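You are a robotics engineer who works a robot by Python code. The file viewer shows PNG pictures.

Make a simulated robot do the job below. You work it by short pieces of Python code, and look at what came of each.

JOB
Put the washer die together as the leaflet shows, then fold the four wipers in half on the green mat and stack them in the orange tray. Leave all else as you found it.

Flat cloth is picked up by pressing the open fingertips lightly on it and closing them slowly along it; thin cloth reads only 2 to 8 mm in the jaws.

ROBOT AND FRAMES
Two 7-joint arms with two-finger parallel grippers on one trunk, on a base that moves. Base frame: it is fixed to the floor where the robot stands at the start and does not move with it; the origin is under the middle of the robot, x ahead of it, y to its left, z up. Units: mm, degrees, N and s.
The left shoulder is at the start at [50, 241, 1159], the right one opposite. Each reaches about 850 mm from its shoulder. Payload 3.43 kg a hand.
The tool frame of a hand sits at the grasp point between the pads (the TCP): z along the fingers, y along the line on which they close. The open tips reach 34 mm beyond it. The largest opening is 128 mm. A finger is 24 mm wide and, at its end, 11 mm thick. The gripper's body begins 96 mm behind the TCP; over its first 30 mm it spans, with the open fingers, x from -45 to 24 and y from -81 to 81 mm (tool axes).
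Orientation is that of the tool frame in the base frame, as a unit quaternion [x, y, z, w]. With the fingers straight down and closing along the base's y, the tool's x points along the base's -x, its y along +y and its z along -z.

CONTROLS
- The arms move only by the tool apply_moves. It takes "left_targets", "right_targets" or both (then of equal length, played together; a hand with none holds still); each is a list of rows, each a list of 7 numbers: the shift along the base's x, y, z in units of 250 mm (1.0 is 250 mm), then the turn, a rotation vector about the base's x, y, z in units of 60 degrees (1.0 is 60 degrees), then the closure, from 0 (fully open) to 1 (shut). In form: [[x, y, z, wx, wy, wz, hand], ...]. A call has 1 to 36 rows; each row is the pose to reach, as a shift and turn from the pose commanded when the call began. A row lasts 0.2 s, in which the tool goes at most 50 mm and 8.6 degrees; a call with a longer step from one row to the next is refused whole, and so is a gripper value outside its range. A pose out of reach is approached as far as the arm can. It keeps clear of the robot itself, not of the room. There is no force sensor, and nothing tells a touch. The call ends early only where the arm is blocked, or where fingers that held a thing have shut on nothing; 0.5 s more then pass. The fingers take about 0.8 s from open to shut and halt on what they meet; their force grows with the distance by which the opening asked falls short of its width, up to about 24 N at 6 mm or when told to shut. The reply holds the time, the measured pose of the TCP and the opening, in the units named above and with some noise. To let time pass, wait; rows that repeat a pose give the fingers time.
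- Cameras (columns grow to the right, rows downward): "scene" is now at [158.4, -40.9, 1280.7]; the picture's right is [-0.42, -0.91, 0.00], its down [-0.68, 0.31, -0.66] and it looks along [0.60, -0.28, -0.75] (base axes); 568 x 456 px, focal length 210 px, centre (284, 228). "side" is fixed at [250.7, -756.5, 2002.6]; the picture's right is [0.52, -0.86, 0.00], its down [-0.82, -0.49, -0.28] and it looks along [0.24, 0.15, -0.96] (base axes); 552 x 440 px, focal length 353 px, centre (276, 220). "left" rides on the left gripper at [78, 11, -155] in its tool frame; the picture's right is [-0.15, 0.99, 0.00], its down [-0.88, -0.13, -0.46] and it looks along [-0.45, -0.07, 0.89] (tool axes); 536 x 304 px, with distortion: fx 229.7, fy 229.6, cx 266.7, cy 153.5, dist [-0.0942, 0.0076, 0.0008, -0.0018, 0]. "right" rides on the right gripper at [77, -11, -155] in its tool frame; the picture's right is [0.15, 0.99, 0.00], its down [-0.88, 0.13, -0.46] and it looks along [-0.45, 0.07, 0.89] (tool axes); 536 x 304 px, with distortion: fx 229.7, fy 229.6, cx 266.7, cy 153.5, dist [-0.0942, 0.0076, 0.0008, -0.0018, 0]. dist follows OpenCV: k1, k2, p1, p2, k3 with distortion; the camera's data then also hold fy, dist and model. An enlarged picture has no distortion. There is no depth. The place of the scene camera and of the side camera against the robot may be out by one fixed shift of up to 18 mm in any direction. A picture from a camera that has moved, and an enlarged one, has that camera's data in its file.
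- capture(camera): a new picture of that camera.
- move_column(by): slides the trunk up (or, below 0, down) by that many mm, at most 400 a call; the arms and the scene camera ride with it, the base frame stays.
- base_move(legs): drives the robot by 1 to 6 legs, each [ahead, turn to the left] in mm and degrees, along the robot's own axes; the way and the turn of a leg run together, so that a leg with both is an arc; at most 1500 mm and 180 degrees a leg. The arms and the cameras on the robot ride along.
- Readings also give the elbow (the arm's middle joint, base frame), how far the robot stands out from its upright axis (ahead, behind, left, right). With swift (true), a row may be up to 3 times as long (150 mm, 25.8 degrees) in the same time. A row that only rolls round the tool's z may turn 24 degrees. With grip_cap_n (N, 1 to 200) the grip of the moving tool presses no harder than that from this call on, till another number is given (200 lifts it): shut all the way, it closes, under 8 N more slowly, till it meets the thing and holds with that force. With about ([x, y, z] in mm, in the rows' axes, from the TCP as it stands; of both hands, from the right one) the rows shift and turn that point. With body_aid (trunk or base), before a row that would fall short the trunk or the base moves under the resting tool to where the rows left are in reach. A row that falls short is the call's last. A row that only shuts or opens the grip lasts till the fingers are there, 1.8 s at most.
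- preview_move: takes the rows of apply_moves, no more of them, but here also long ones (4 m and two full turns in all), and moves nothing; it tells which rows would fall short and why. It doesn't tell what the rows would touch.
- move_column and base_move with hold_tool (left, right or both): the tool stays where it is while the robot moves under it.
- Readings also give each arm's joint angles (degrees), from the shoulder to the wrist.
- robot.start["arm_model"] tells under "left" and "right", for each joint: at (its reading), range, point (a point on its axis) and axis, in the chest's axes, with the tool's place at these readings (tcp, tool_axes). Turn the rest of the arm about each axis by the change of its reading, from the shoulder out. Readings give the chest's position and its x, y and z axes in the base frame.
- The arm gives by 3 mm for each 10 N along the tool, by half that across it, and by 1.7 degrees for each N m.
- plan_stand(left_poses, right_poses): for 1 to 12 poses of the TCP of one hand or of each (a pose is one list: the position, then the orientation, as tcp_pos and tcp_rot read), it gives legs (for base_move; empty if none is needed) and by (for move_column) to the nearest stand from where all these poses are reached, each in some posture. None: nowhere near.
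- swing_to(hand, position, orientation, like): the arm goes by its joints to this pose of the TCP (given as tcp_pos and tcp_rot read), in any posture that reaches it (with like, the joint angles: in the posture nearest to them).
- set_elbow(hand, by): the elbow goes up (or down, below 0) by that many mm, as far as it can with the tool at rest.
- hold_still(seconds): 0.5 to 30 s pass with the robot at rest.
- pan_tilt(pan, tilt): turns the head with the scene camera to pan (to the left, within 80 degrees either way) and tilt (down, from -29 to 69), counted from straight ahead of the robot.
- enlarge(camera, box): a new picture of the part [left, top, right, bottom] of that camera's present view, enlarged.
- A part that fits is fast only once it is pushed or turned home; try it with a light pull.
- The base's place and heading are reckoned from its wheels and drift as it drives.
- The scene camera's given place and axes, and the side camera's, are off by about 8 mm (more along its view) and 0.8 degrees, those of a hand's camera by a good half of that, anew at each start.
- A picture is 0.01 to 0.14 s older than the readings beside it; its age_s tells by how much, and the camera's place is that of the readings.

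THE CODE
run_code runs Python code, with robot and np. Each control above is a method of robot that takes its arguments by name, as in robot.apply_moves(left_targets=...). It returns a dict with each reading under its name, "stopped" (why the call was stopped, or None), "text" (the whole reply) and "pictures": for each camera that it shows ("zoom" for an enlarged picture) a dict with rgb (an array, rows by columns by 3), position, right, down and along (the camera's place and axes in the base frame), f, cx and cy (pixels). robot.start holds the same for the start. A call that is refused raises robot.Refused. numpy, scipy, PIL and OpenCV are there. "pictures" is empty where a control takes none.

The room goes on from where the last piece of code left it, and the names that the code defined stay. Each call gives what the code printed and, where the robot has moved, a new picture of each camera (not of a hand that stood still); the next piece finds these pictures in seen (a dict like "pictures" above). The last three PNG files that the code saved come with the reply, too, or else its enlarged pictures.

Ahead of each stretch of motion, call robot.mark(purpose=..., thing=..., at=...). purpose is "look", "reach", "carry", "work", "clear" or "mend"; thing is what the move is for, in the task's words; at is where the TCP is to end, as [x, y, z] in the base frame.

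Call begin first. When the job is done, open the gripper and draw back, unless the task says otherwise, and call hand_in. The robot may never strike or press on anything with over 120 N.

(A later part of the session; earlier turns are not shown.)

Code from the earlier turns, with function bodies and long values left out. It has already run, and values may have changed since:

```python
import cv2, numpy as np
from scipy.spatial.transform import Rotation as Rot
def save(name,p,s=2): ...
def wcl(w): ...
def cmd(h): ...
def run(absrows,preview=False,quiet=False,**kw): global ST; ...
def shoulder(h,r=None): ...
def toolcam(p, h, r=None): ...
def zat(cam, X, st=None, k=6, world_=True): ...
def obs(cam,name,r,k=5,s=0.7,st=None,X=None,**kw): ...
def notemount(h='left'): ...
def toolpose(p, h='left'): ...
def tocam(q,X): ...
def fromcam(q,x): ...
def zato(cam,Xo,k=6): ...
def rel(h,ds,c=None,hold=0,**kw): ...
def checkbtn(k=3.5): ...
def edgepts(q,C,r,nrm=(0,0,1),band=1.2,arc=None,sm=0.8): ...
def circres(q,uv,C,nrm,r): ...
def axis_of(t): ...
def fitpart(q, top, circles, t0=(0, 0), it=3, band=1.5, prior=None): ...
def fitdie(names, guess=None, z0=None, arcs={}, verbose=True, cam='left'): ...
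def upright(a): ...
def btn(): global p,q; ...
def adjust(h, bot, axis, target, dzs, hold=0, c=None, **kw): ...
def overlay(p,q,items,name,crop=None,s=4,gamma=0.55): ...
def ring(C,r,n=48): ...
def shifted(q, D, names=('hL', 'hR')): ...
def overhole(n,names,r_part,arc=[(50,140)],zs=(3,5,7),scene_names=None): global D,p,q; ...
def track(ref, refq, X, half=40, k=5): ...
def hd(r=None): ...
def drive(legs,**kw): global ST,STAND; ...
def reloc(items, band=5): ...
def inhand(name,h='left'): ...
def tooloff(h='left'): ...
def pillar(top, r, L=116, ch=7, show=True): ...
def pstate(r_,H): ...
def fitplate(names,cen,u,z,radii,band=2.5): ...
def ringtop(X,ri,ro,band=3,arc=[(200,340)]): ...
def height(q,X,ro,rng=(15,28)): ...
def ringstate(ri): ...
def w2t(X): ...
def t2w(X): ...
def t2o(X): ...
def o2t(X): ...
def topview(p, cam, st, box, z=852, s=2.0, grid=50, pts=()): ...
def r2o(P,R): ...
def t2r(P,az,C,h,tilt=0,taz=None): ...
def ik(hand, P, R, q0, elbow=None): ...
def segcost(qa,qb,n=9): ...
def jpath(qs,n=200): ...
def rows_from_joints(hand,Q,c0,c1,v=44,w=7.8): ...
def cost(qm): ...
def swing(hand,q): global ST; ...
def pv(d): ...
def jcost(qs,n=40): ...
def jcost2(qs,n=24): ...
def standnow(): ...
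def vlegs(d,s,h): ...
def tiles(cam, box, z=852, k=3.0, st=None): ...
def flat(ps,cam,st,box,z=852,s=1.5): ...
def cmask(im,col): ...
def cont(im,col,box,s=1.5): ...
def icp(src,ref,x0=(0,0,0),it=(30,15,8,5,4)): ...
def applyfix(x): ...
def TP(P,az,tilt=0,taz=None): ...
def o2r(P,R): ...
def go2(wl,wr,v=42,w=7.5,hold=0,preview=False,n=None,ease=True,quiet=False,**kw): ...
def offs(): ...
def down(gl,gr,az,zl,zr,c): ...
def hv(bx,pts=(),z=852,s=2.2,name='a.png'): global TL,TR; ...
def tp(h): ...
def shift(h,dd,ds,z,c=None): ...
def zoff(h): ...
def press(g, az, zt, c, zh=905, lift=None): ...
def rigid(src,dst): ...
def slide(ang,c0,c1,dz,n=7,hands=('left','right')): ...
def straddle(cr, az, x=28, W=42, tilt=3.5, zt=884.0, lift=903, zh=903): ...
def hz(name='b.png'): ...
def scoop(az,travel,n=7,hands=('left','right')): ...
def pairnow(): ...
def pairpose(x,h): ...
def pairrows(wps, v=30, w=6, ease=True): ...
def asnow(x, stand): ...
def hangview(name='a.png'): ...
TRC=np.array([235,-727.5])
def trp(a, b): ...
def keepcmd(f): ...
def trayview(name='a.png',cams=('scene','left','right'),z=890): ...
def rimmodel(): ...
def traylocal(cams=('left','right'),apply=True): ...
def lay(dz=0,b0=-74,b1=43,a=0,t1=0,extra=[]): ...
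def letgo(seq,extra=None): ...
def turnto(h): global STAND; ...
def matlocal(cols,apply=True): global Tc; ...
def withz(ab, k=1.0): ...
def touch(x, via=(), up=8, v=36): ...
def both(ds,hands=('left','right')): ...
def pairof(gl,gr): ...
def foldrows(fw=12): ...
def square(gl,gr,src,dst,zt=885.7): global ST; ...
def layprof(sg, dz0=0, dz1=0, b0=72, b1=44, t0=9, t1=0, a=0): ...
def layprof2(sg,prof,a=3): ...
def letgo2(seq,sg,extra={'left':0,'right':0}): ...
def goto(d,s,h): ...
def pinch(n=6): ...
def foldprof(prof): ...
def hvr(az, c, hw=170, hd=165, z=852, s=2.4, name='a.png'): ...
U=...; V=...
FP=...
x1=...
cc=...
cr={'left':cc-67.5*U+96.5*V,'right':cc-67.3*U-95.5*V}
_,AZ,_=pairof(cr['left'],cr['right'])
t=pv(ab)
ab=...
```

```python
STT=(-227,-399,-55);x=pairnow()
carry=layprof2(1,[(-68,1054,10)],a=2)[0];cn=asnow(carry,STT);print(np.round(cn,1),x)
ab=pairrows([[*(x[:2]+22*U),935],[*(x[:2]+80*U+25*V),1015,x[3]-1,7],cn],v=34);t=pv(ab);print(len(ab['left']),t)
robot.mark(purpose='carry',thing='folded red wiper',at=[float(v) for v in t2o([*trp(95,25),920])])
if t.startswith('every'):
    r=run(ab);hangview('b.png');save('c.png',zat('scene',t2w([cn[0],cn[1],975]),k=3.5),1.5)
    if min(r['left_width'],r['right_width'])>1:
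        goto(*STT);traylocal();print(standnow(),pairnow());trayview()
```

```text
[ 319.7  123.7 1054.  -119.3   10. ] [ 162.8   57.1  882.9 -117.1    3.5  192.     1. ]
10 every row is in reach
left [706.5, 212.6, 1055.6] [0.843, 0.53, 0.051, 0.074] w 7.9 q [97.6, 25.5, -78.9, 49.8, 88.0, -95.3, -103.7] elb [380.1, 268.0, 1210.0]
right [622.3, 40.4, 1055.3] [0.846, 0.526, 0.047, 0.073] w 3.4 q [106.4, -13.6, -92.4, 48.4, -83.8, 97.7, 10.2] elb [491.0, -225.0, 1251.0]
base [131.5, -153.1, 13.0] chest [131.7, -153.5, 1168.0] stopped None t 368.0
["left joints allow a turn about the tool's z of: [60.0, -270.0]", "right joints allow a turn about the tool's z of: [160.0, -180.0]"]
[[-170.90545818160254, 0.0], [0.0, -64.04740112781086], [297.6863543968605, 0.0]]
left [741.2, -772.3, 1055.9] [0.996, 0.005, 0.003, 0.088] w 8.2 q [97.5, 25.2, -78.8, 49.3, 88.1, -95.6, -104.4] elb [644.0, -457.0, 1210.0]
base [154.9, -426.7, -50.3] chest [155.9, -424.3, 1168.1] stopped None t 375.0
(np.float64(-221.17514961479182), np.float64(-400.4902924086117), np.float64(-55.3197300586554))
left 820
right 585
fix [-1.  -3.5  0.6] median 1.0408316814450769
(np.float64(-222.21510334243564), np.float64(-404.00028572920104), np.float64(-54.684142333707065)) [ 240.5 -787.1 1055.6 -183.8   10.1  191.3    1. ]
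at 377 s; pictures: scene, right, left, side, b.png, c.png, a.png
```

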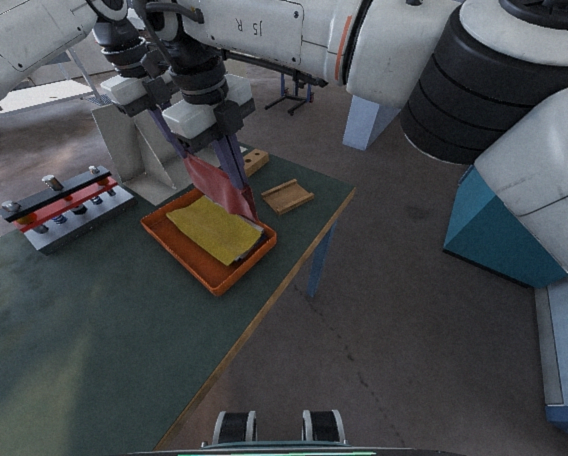

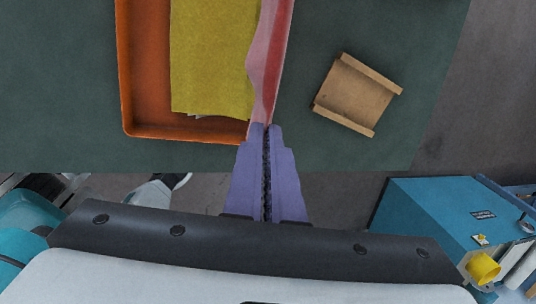

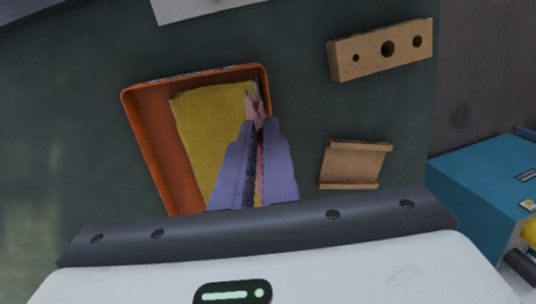

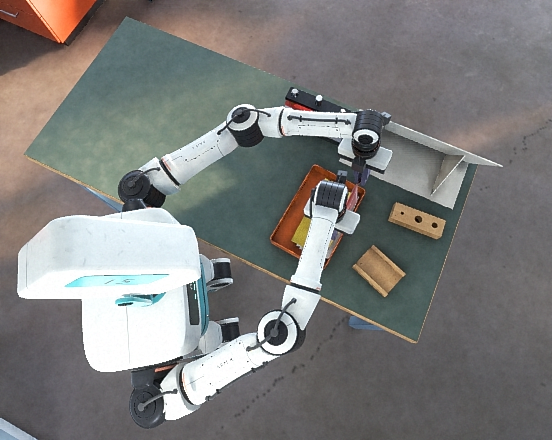

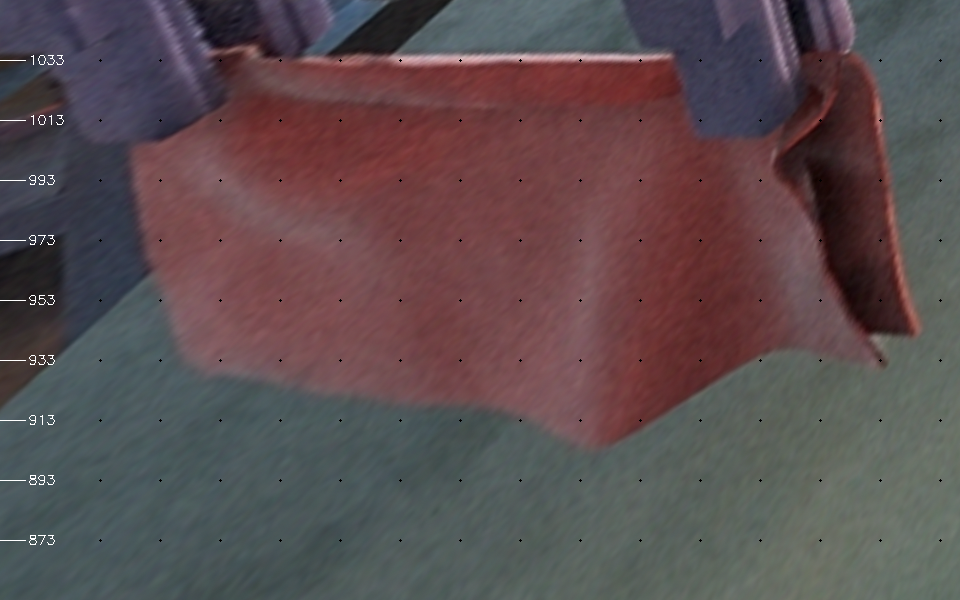

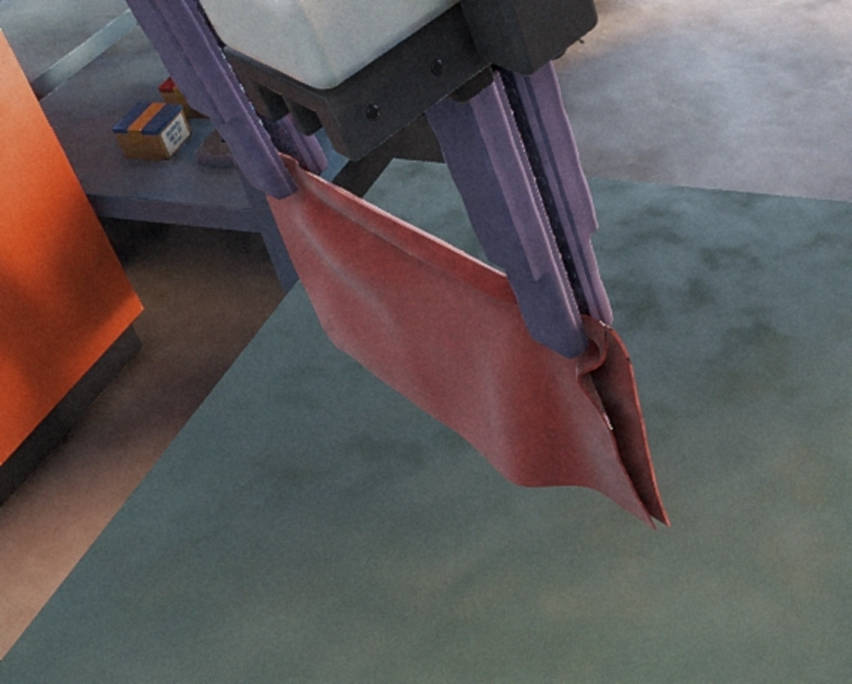

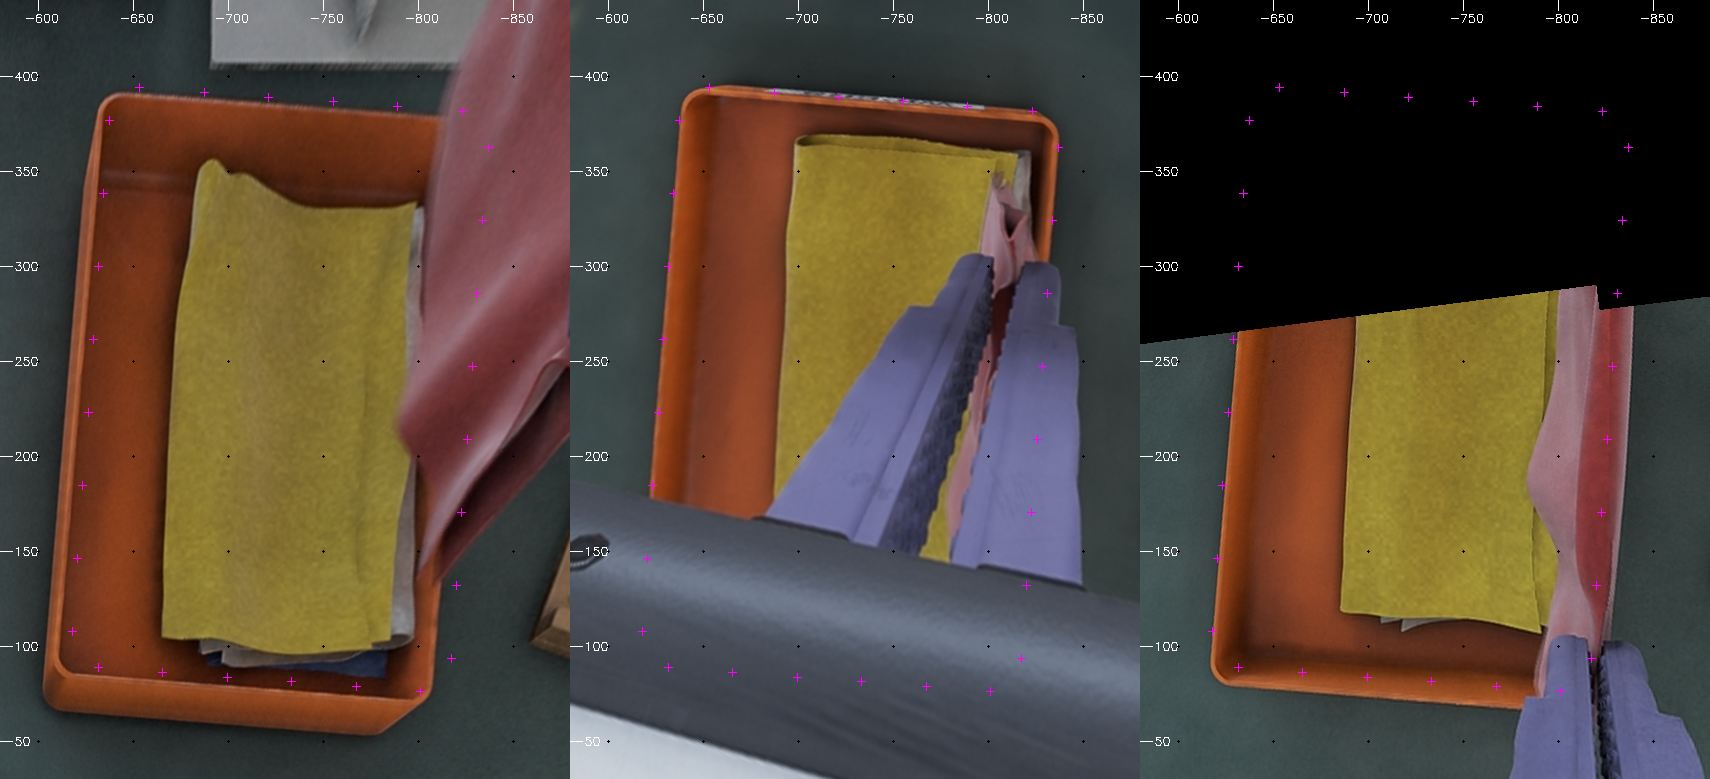

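```python
L=layprof2(1,[(-79,1034,10),(-78,1015,10),(-65,999,8),(-30,970,5),(0,941,2),(20,921,0),(27,914,0)],a=3)
ab=pairrows(L,v=18);t=pv(ab);print(len(ab['left']),t)
if t.startswith('every'):
    r=run(ab);offs();trayview(z=880);hz()
```

```text
13 every row is in reach
left [733.6, -687.2, 914.0] [1.0, 0.001, -0.001, 0.002] w 8.0 q [84.6, 38.7, -83.8, 70.7, 85.2, -91.1, -97.7] elb [673.0, -392.0, 1145.0]
right [543.1, -688.4, 913.6] [1.0, 0.001, 0.0, 0.002] w 3.2 q [91.7, -13.2, -96.1, 61.2, -85.6, 85.2, 23.6] elb [261.0, -789.0, 1174.0]
base [155.3, -427.2, -50.3] chest [156.7, -425.2, 1167.1] stopped None t 381.2
["left joints allow a turn about the tool's z of: [70.0, -270.0]", "right joints allow a turn about the tool's z of: [150.0, -190.0]"]
left table [ 334.6 -708.9  913.9] off [-0.7 -1.3 -0.1] w 8.0
right table [ 143.5 -696.2  913.7] off [-0.9 -2.3 -0.3] w 3.2
at 381 s; pictures: scene, right, left, side, a.png, b.png
```

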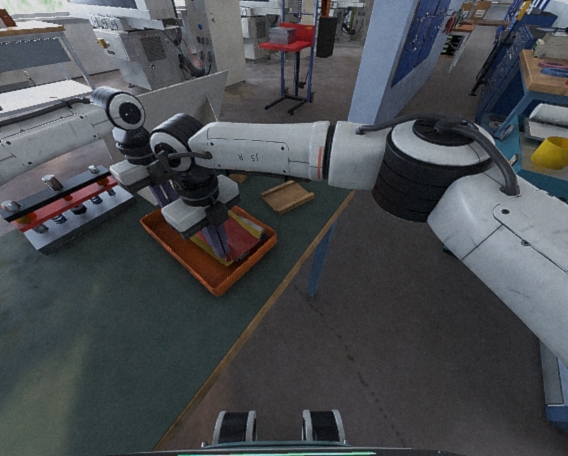

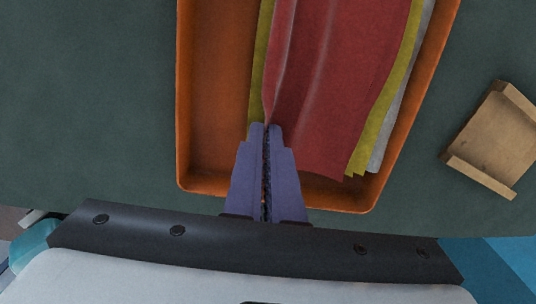

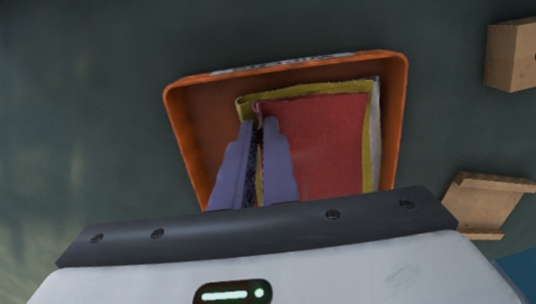

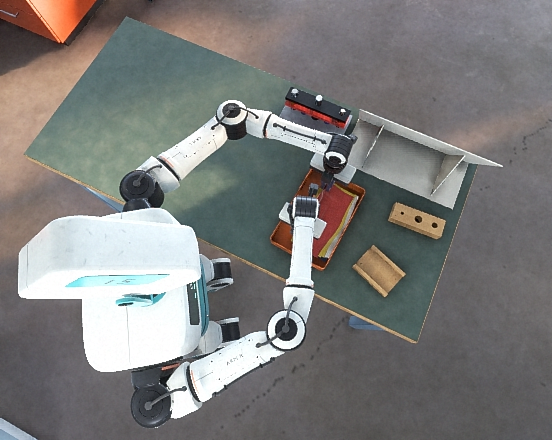

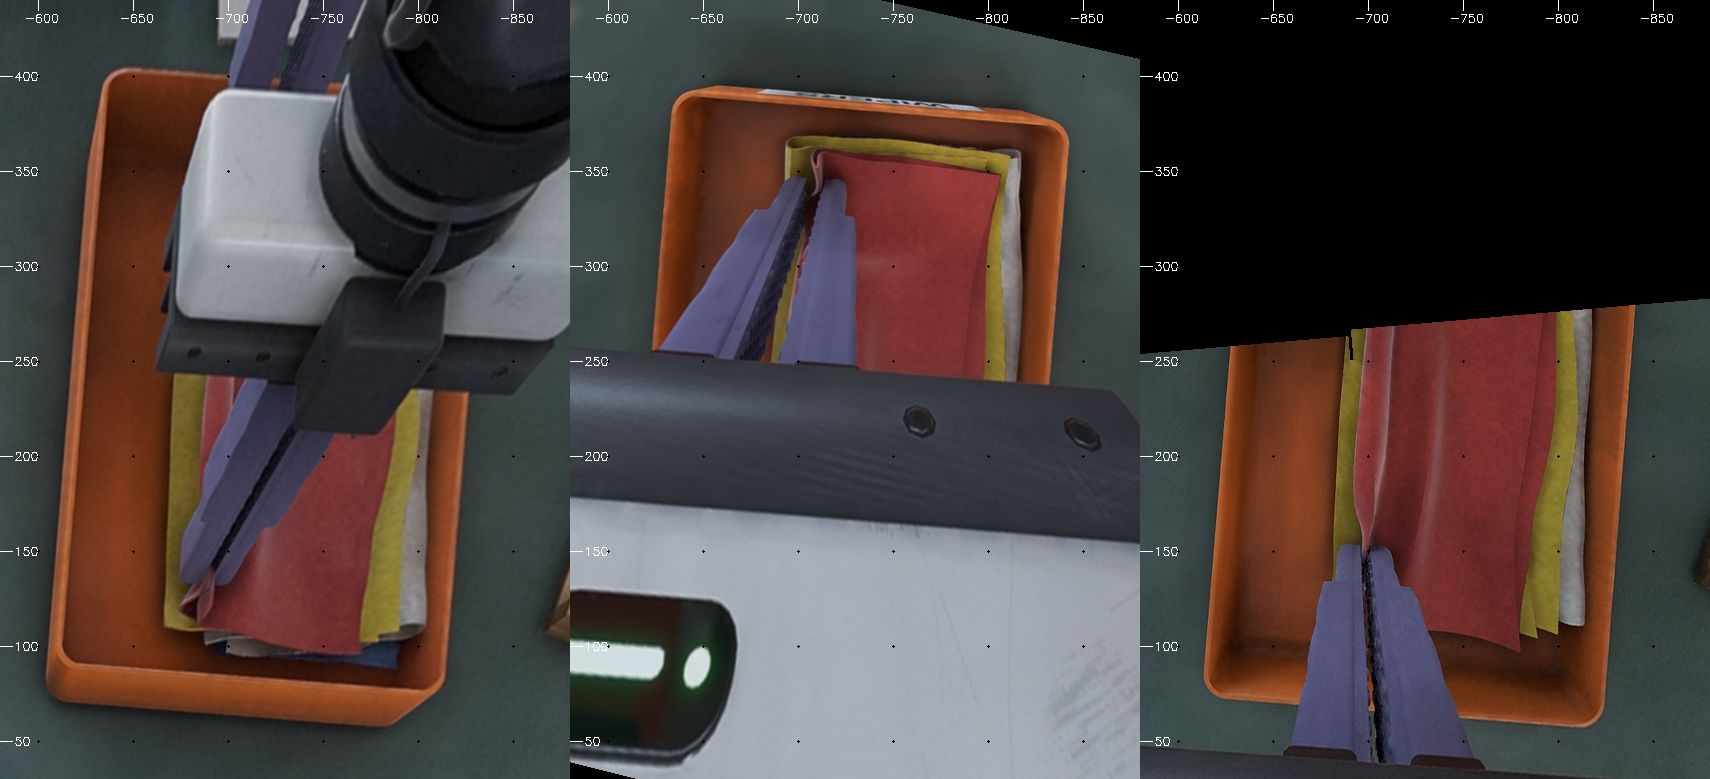

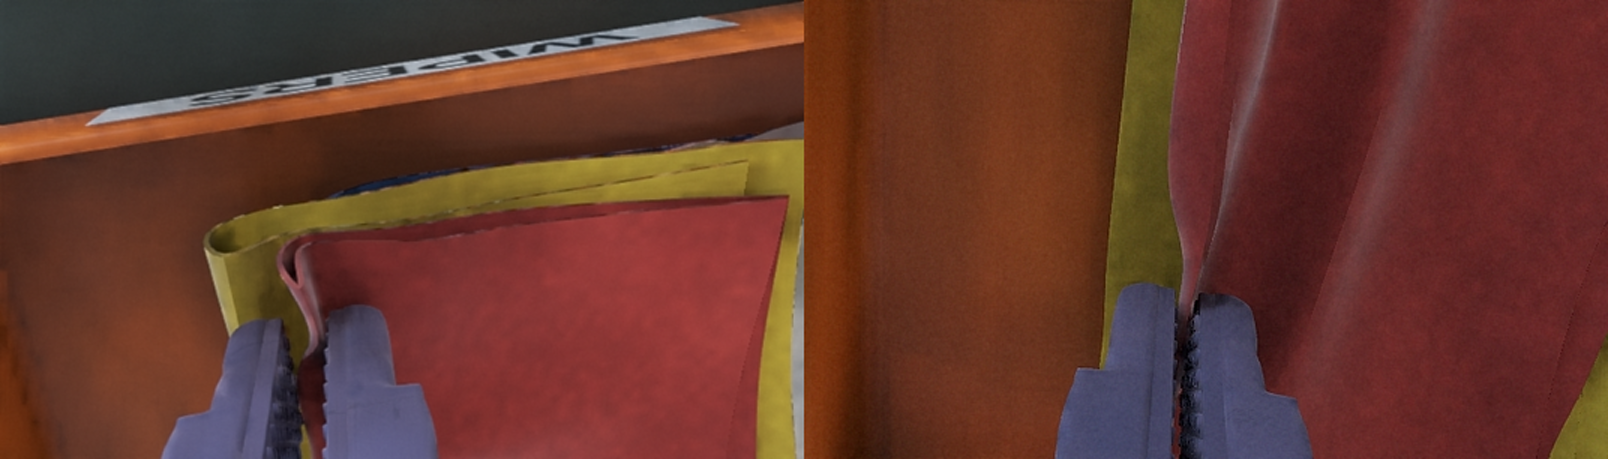

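```python
ab=letgo2([(1,3,0),(2,5,14),(6,5,30),(12,5,36),(18,6,36),(21,10,36),(20,22,36),(16,40,36),(11,54,36),(9,60,36)],1,{'left':0,'right':7});t=pv(ab);print(t)
if t.startswith('every'):
    robot.mark(purpose='clear',thing='folded red wiper',at=[float(v) for v in ab['left'][-1][0]])
    r=run(ab);trayview(z=882);hz();save('c.png',zat('scene',t2w([*TRC,870]),k=3.6),1.6)
```

```text
every row is in reach
left [733.6, -678.4, 973.6] [1.0, 0.001, -0.002, 0.001] w 36.0 q [89.4, 40.0, -80.8, 72.3, 87.1, -98.1, -97.3] elb [676.0, -386.0, 1168.0]
right [543.3, -672.6, 974.0] [1.0, 0.001, 0.0, 0.003] w 35.8 q [97.5, -14.4, -91.7, 61.4, -82.1, 90.5, 25.2] elb [263.0, -782.0, 1205.0]
base [155.3, -427.2, -50.3] chest [156.7, -425.2, 1167.1] stopped None t 383.7
["left joints allow a turn about the tool's z of: [70.0, -270.0]", "right joints allow a turn about the tool's z of: [150.0, -190.0]"]
at 384 s; pictures: scene, right, left, side, a.png, b.png, c.png
```

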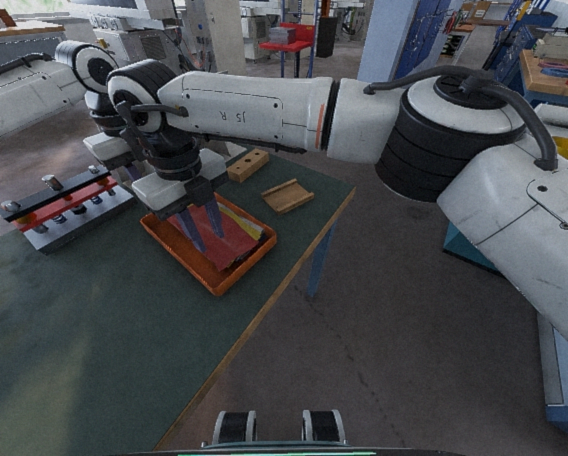

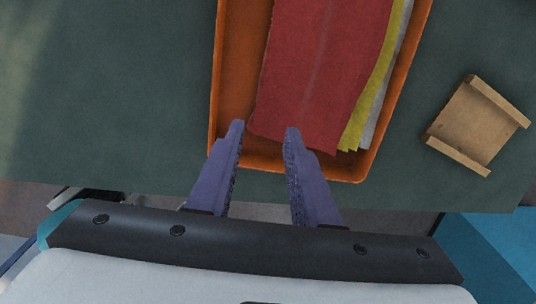

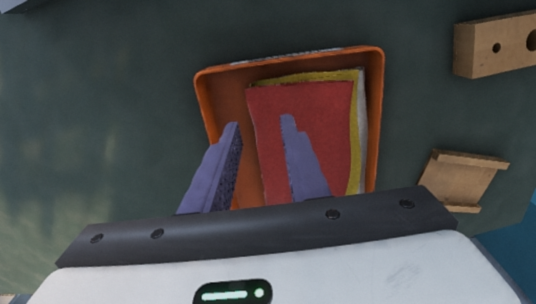

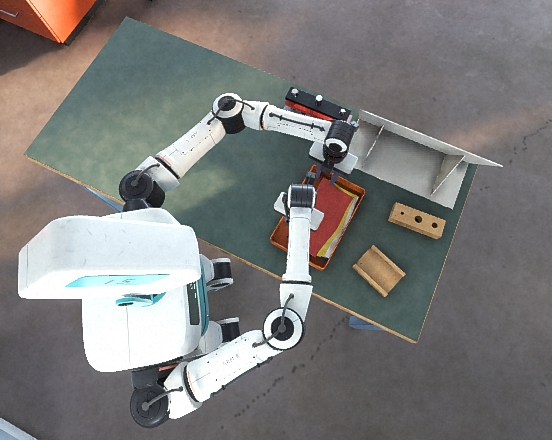

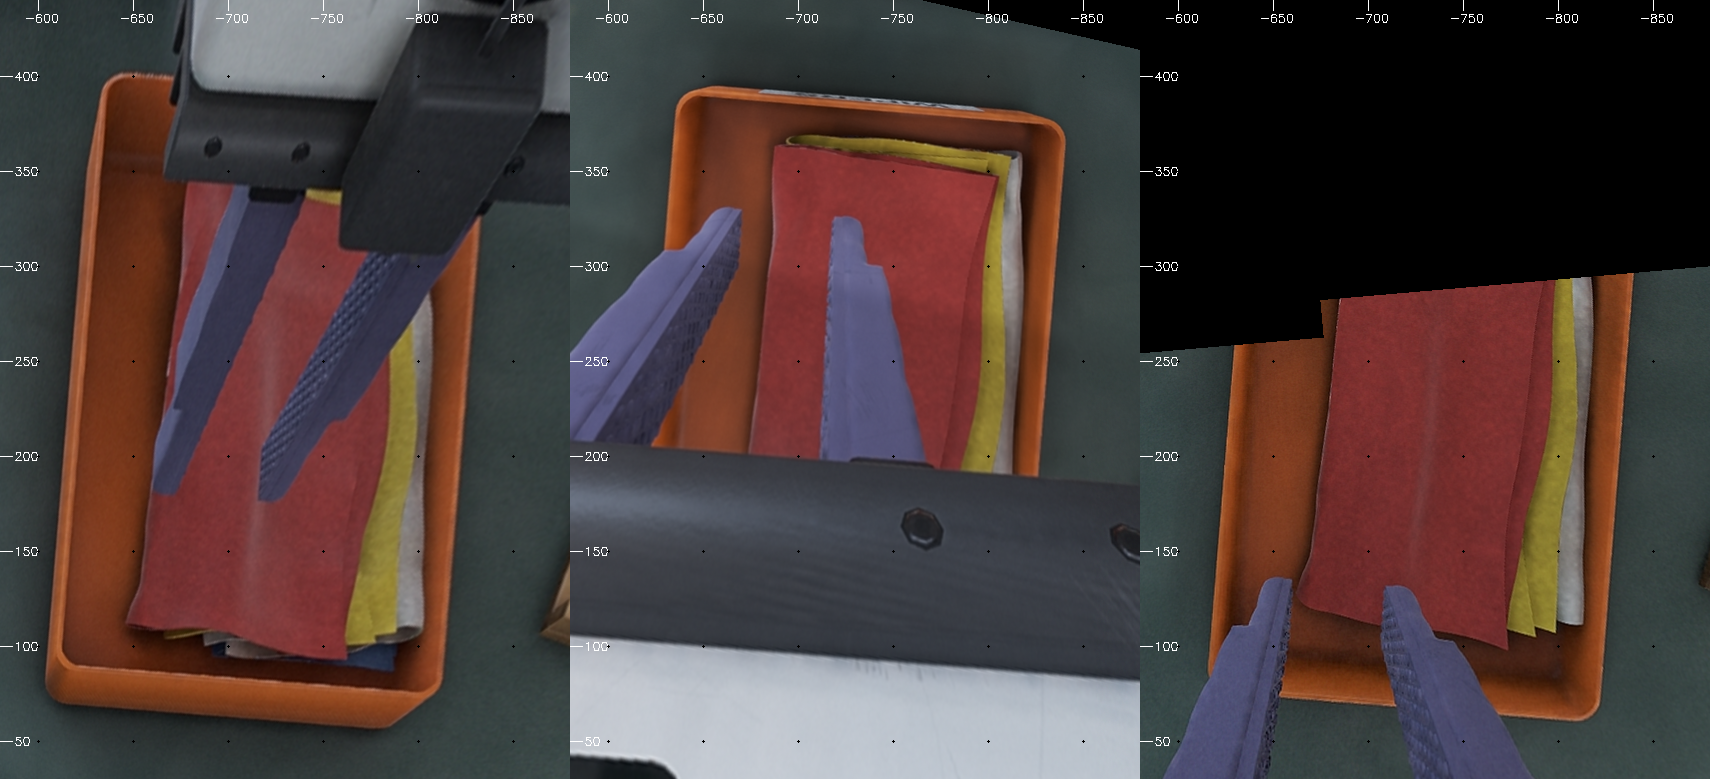

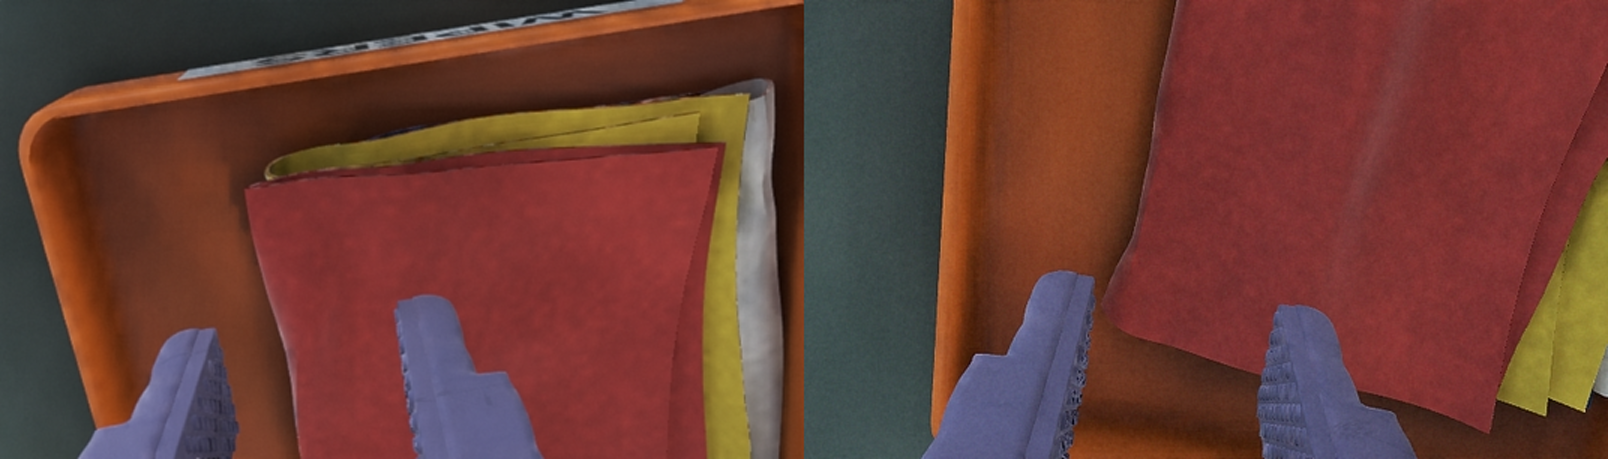

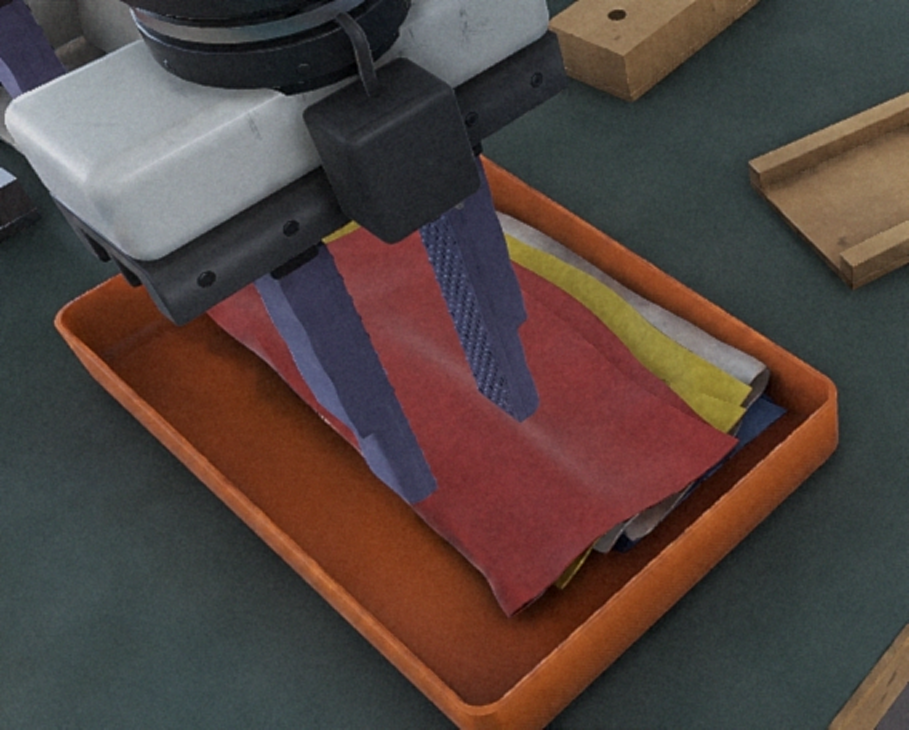

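```python
Rl=cmd('left')[1];Rr=cmd('right')[1]
pl=r2o(np.array([430,345,1030.]),Rot.identity())[0];pr=r2o(np.array([400,-110,1030.]),Rot.identity())[0]
print(o2t(pl),o2t(pr))
wl=[(cmd('left')[0]*0.75+pl*0.25+[0,0,18],None,wcl(50)),(pl,Rl,0)];wr=[(cmd('right')[0]*0.75+pr*0.25+[0,0,18],None,wcl(50)),(pr,Rr,0)]
t=go2(wl,wr,preview=True,v=36)
if t.startswith('every'):
    robot.mark(purpose='clear',thing='stack of wipers',at=[float(v) for v in pl])
    r=go2(wl,wr,v=36)
    save('a.png',zat('scene',t2w([*TRC,870]),k=3.6),1.8);save('b.png',zat('side',t2w([*TRC,870]),st=0,k=4.4),1.8);save('c.png',zat('scene',t2w([575,-568,915]),k=4.5),1.8)
```

```text
[ 309.3 -555.7 1030. ] [ -80.  -793.1 1030. ]
9 rows: every row is in reach
left [696.4, -537.6, 1030.1] [1.0, 0.002, 0.0, 0.0] w 128.0 q [92.5, 65.2, -75.4, 104.4, 95.3, -106.1, -89.3] elb [679.0, -250.0, 1181.0]
right [327.0, -804.2, 1029.6] [1.0, 0.002, 0.0, -0.002] w 127.8 q [101.8, 33.4, -85.9, 109.0, -77.0, 96.6, 26.0] elb [52.0, -919.0, 1226.0]
base [155.3, -427.2, -50.3] chest [156.6, -425.2, 1169.9] stopped None t 385.9
["left joints allow a turn about the tool's z of: [80.0, -260.0]", "right joints allow a turn about the tool's z of: [150.0, -200.0]"]
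at 386 s; pictures: scene, right, left, side, a.png, b.png, c.png
```

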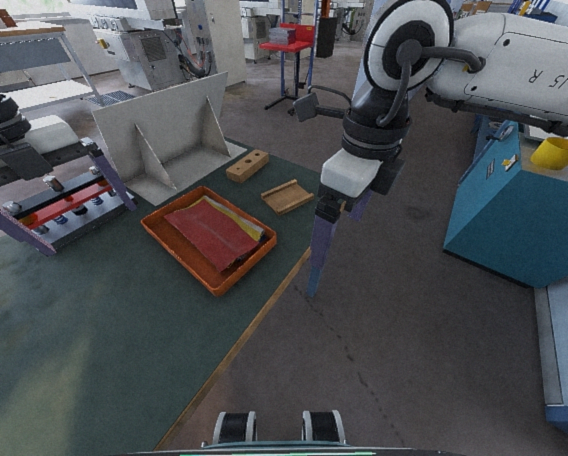

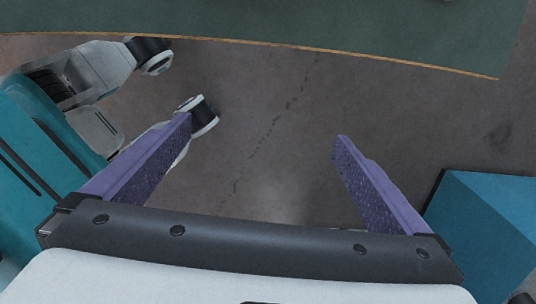

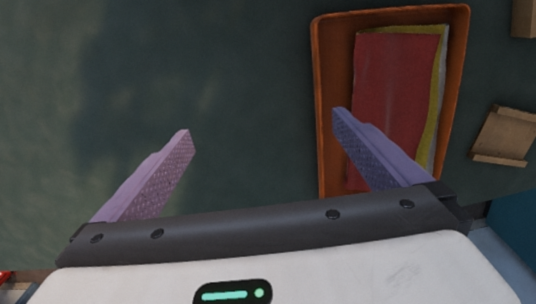

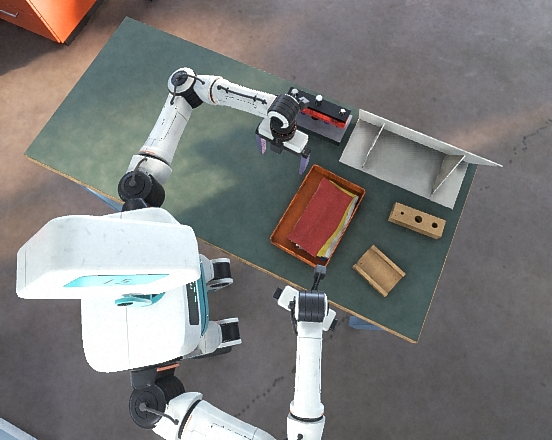

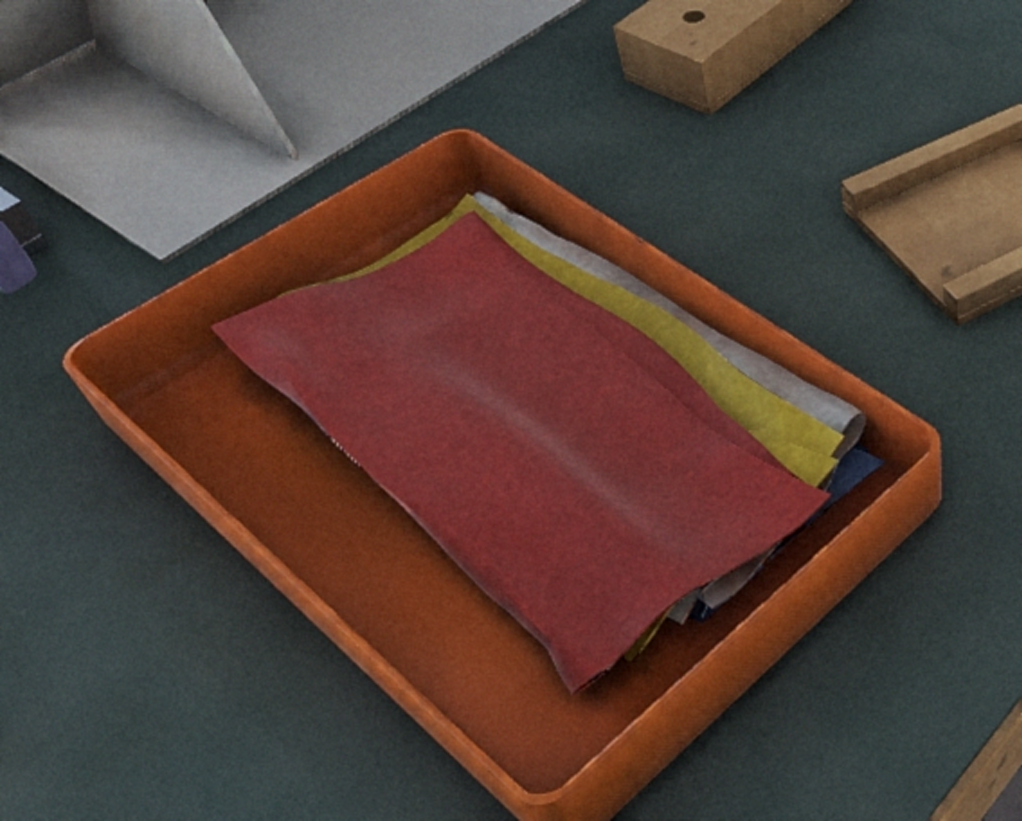

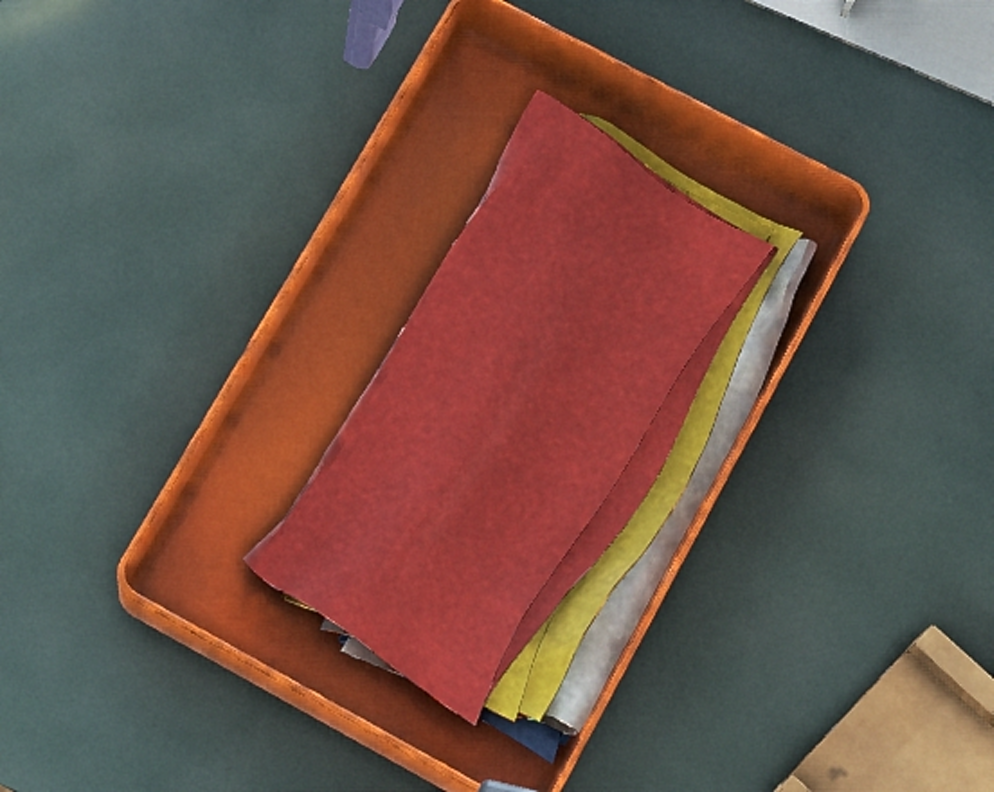

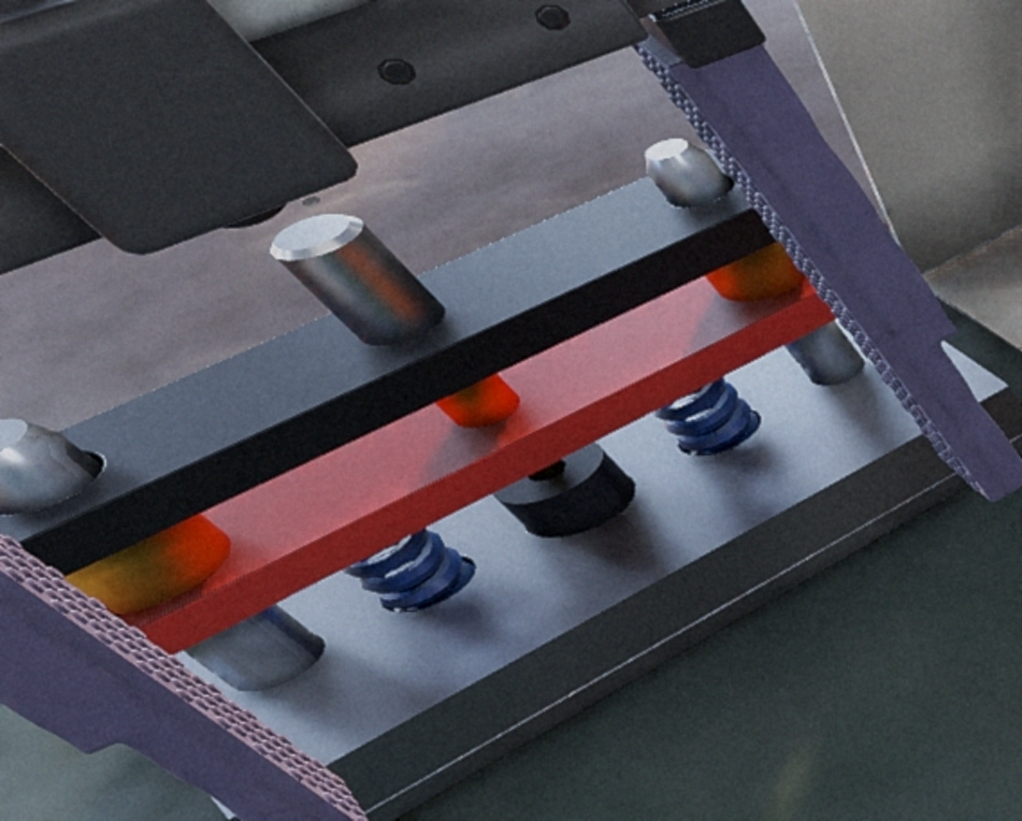

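```python
a=np.mean([zat('scene',t2w([112,-745,865]),k=7)['rgb'].astype(float) for i in range(4)],0);a=(255*(a/255)**0.7).astype(np.uint8)
b=np.mean([zat('side',t2w([112,-745,865]),st=0,k=10)['rgb'].astype(float) for i in range(3)],0).astype(np.uint8)
c=np.mean([zat('left',t2w([355,-755,870]),k=4.5)['rgb'].astype(float) for i in range(4)],0);c=(255*(c/255)**0.7).astype(np.uint8)
save('a.png',a,2);save('b.png',b,2);save('c.png',c,2.2)
```

```text
at 386 s; pictures: a.png, b.png, c.png
```

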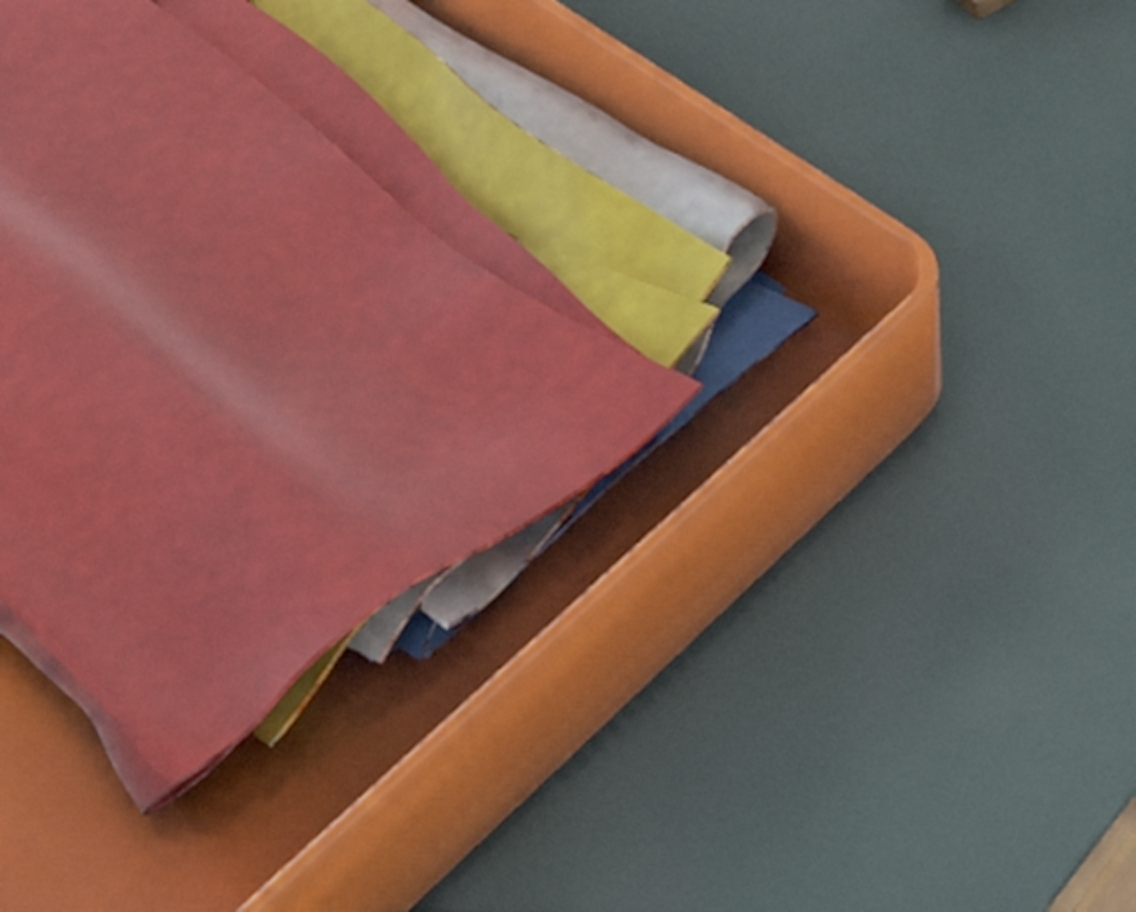

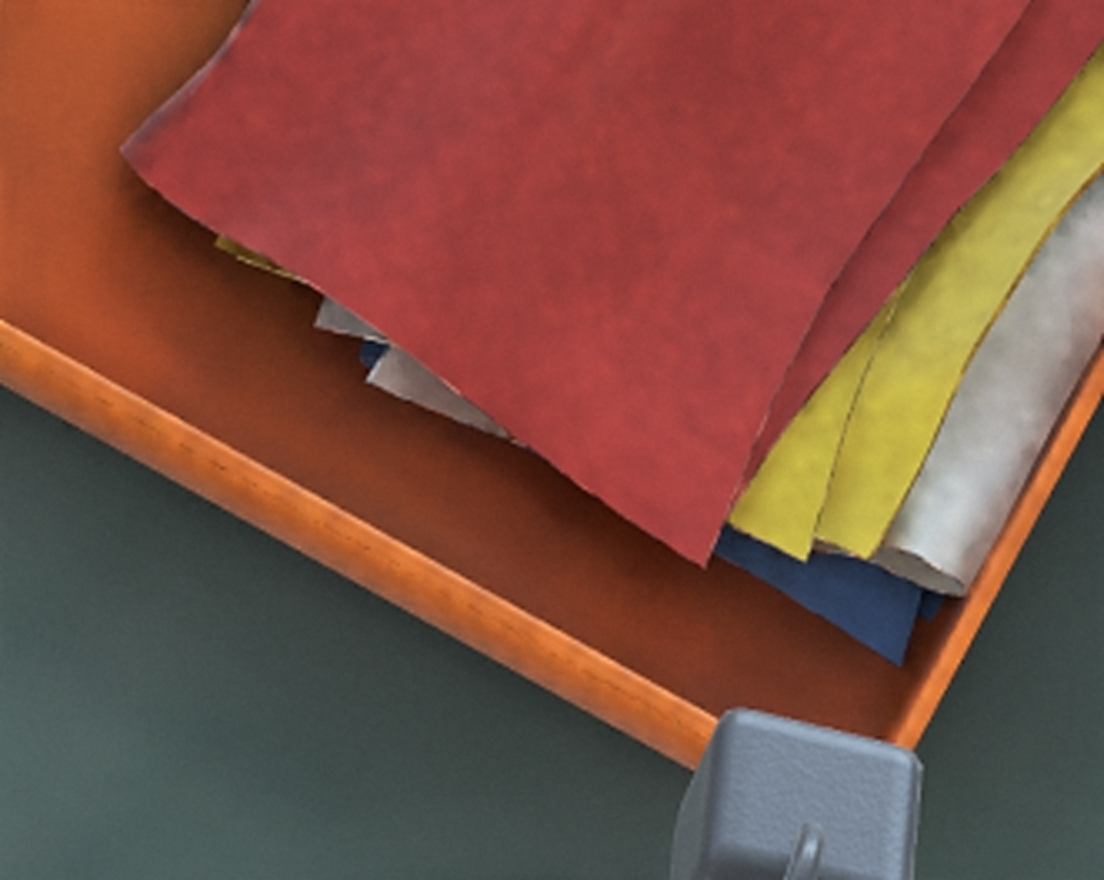

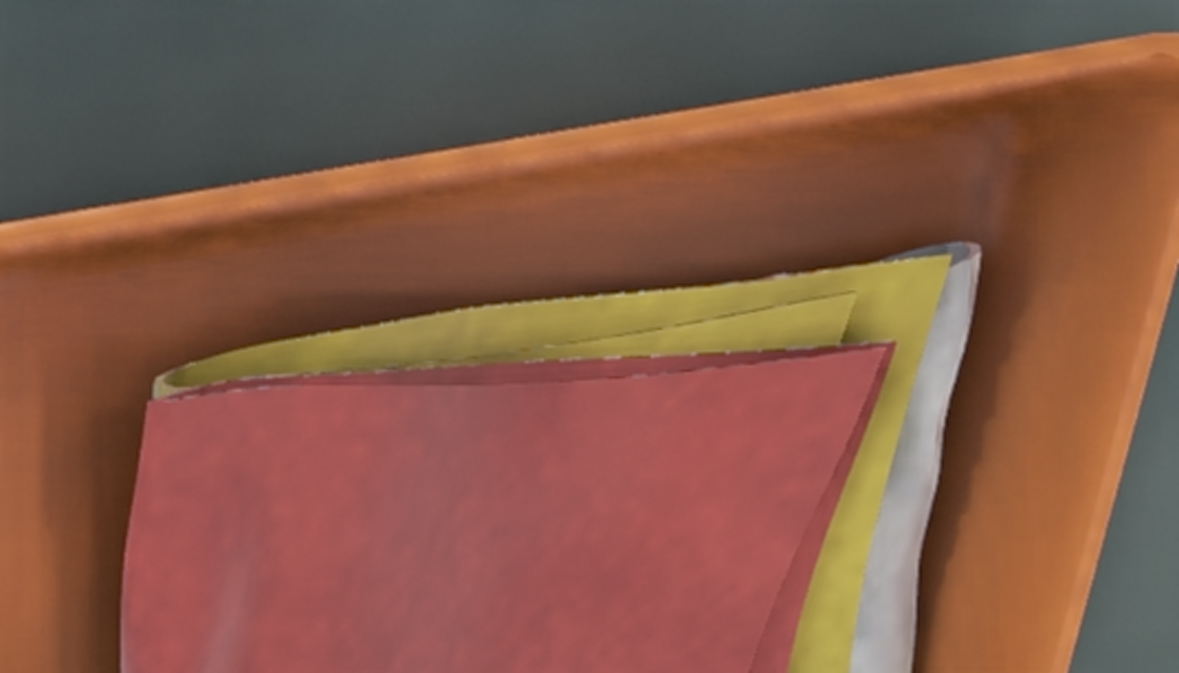

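```python
p0=robot.start['pictures']['side'];p1=robot.capture(camera='side')['pictures']['side']
bb=(-20,700,-1180,-400)
save('a.png',np.hstack([topview(p0,'side',0,bb,z=860,s=1.1),topview(p1,'side',0,bb,z=860,s=1.1)]),1)
save('b.png',zat('side',t2w([575,-568,920]),st=0,k=5),1.6)
```

```text
at 386 s; pictures: a.png, b.png
```

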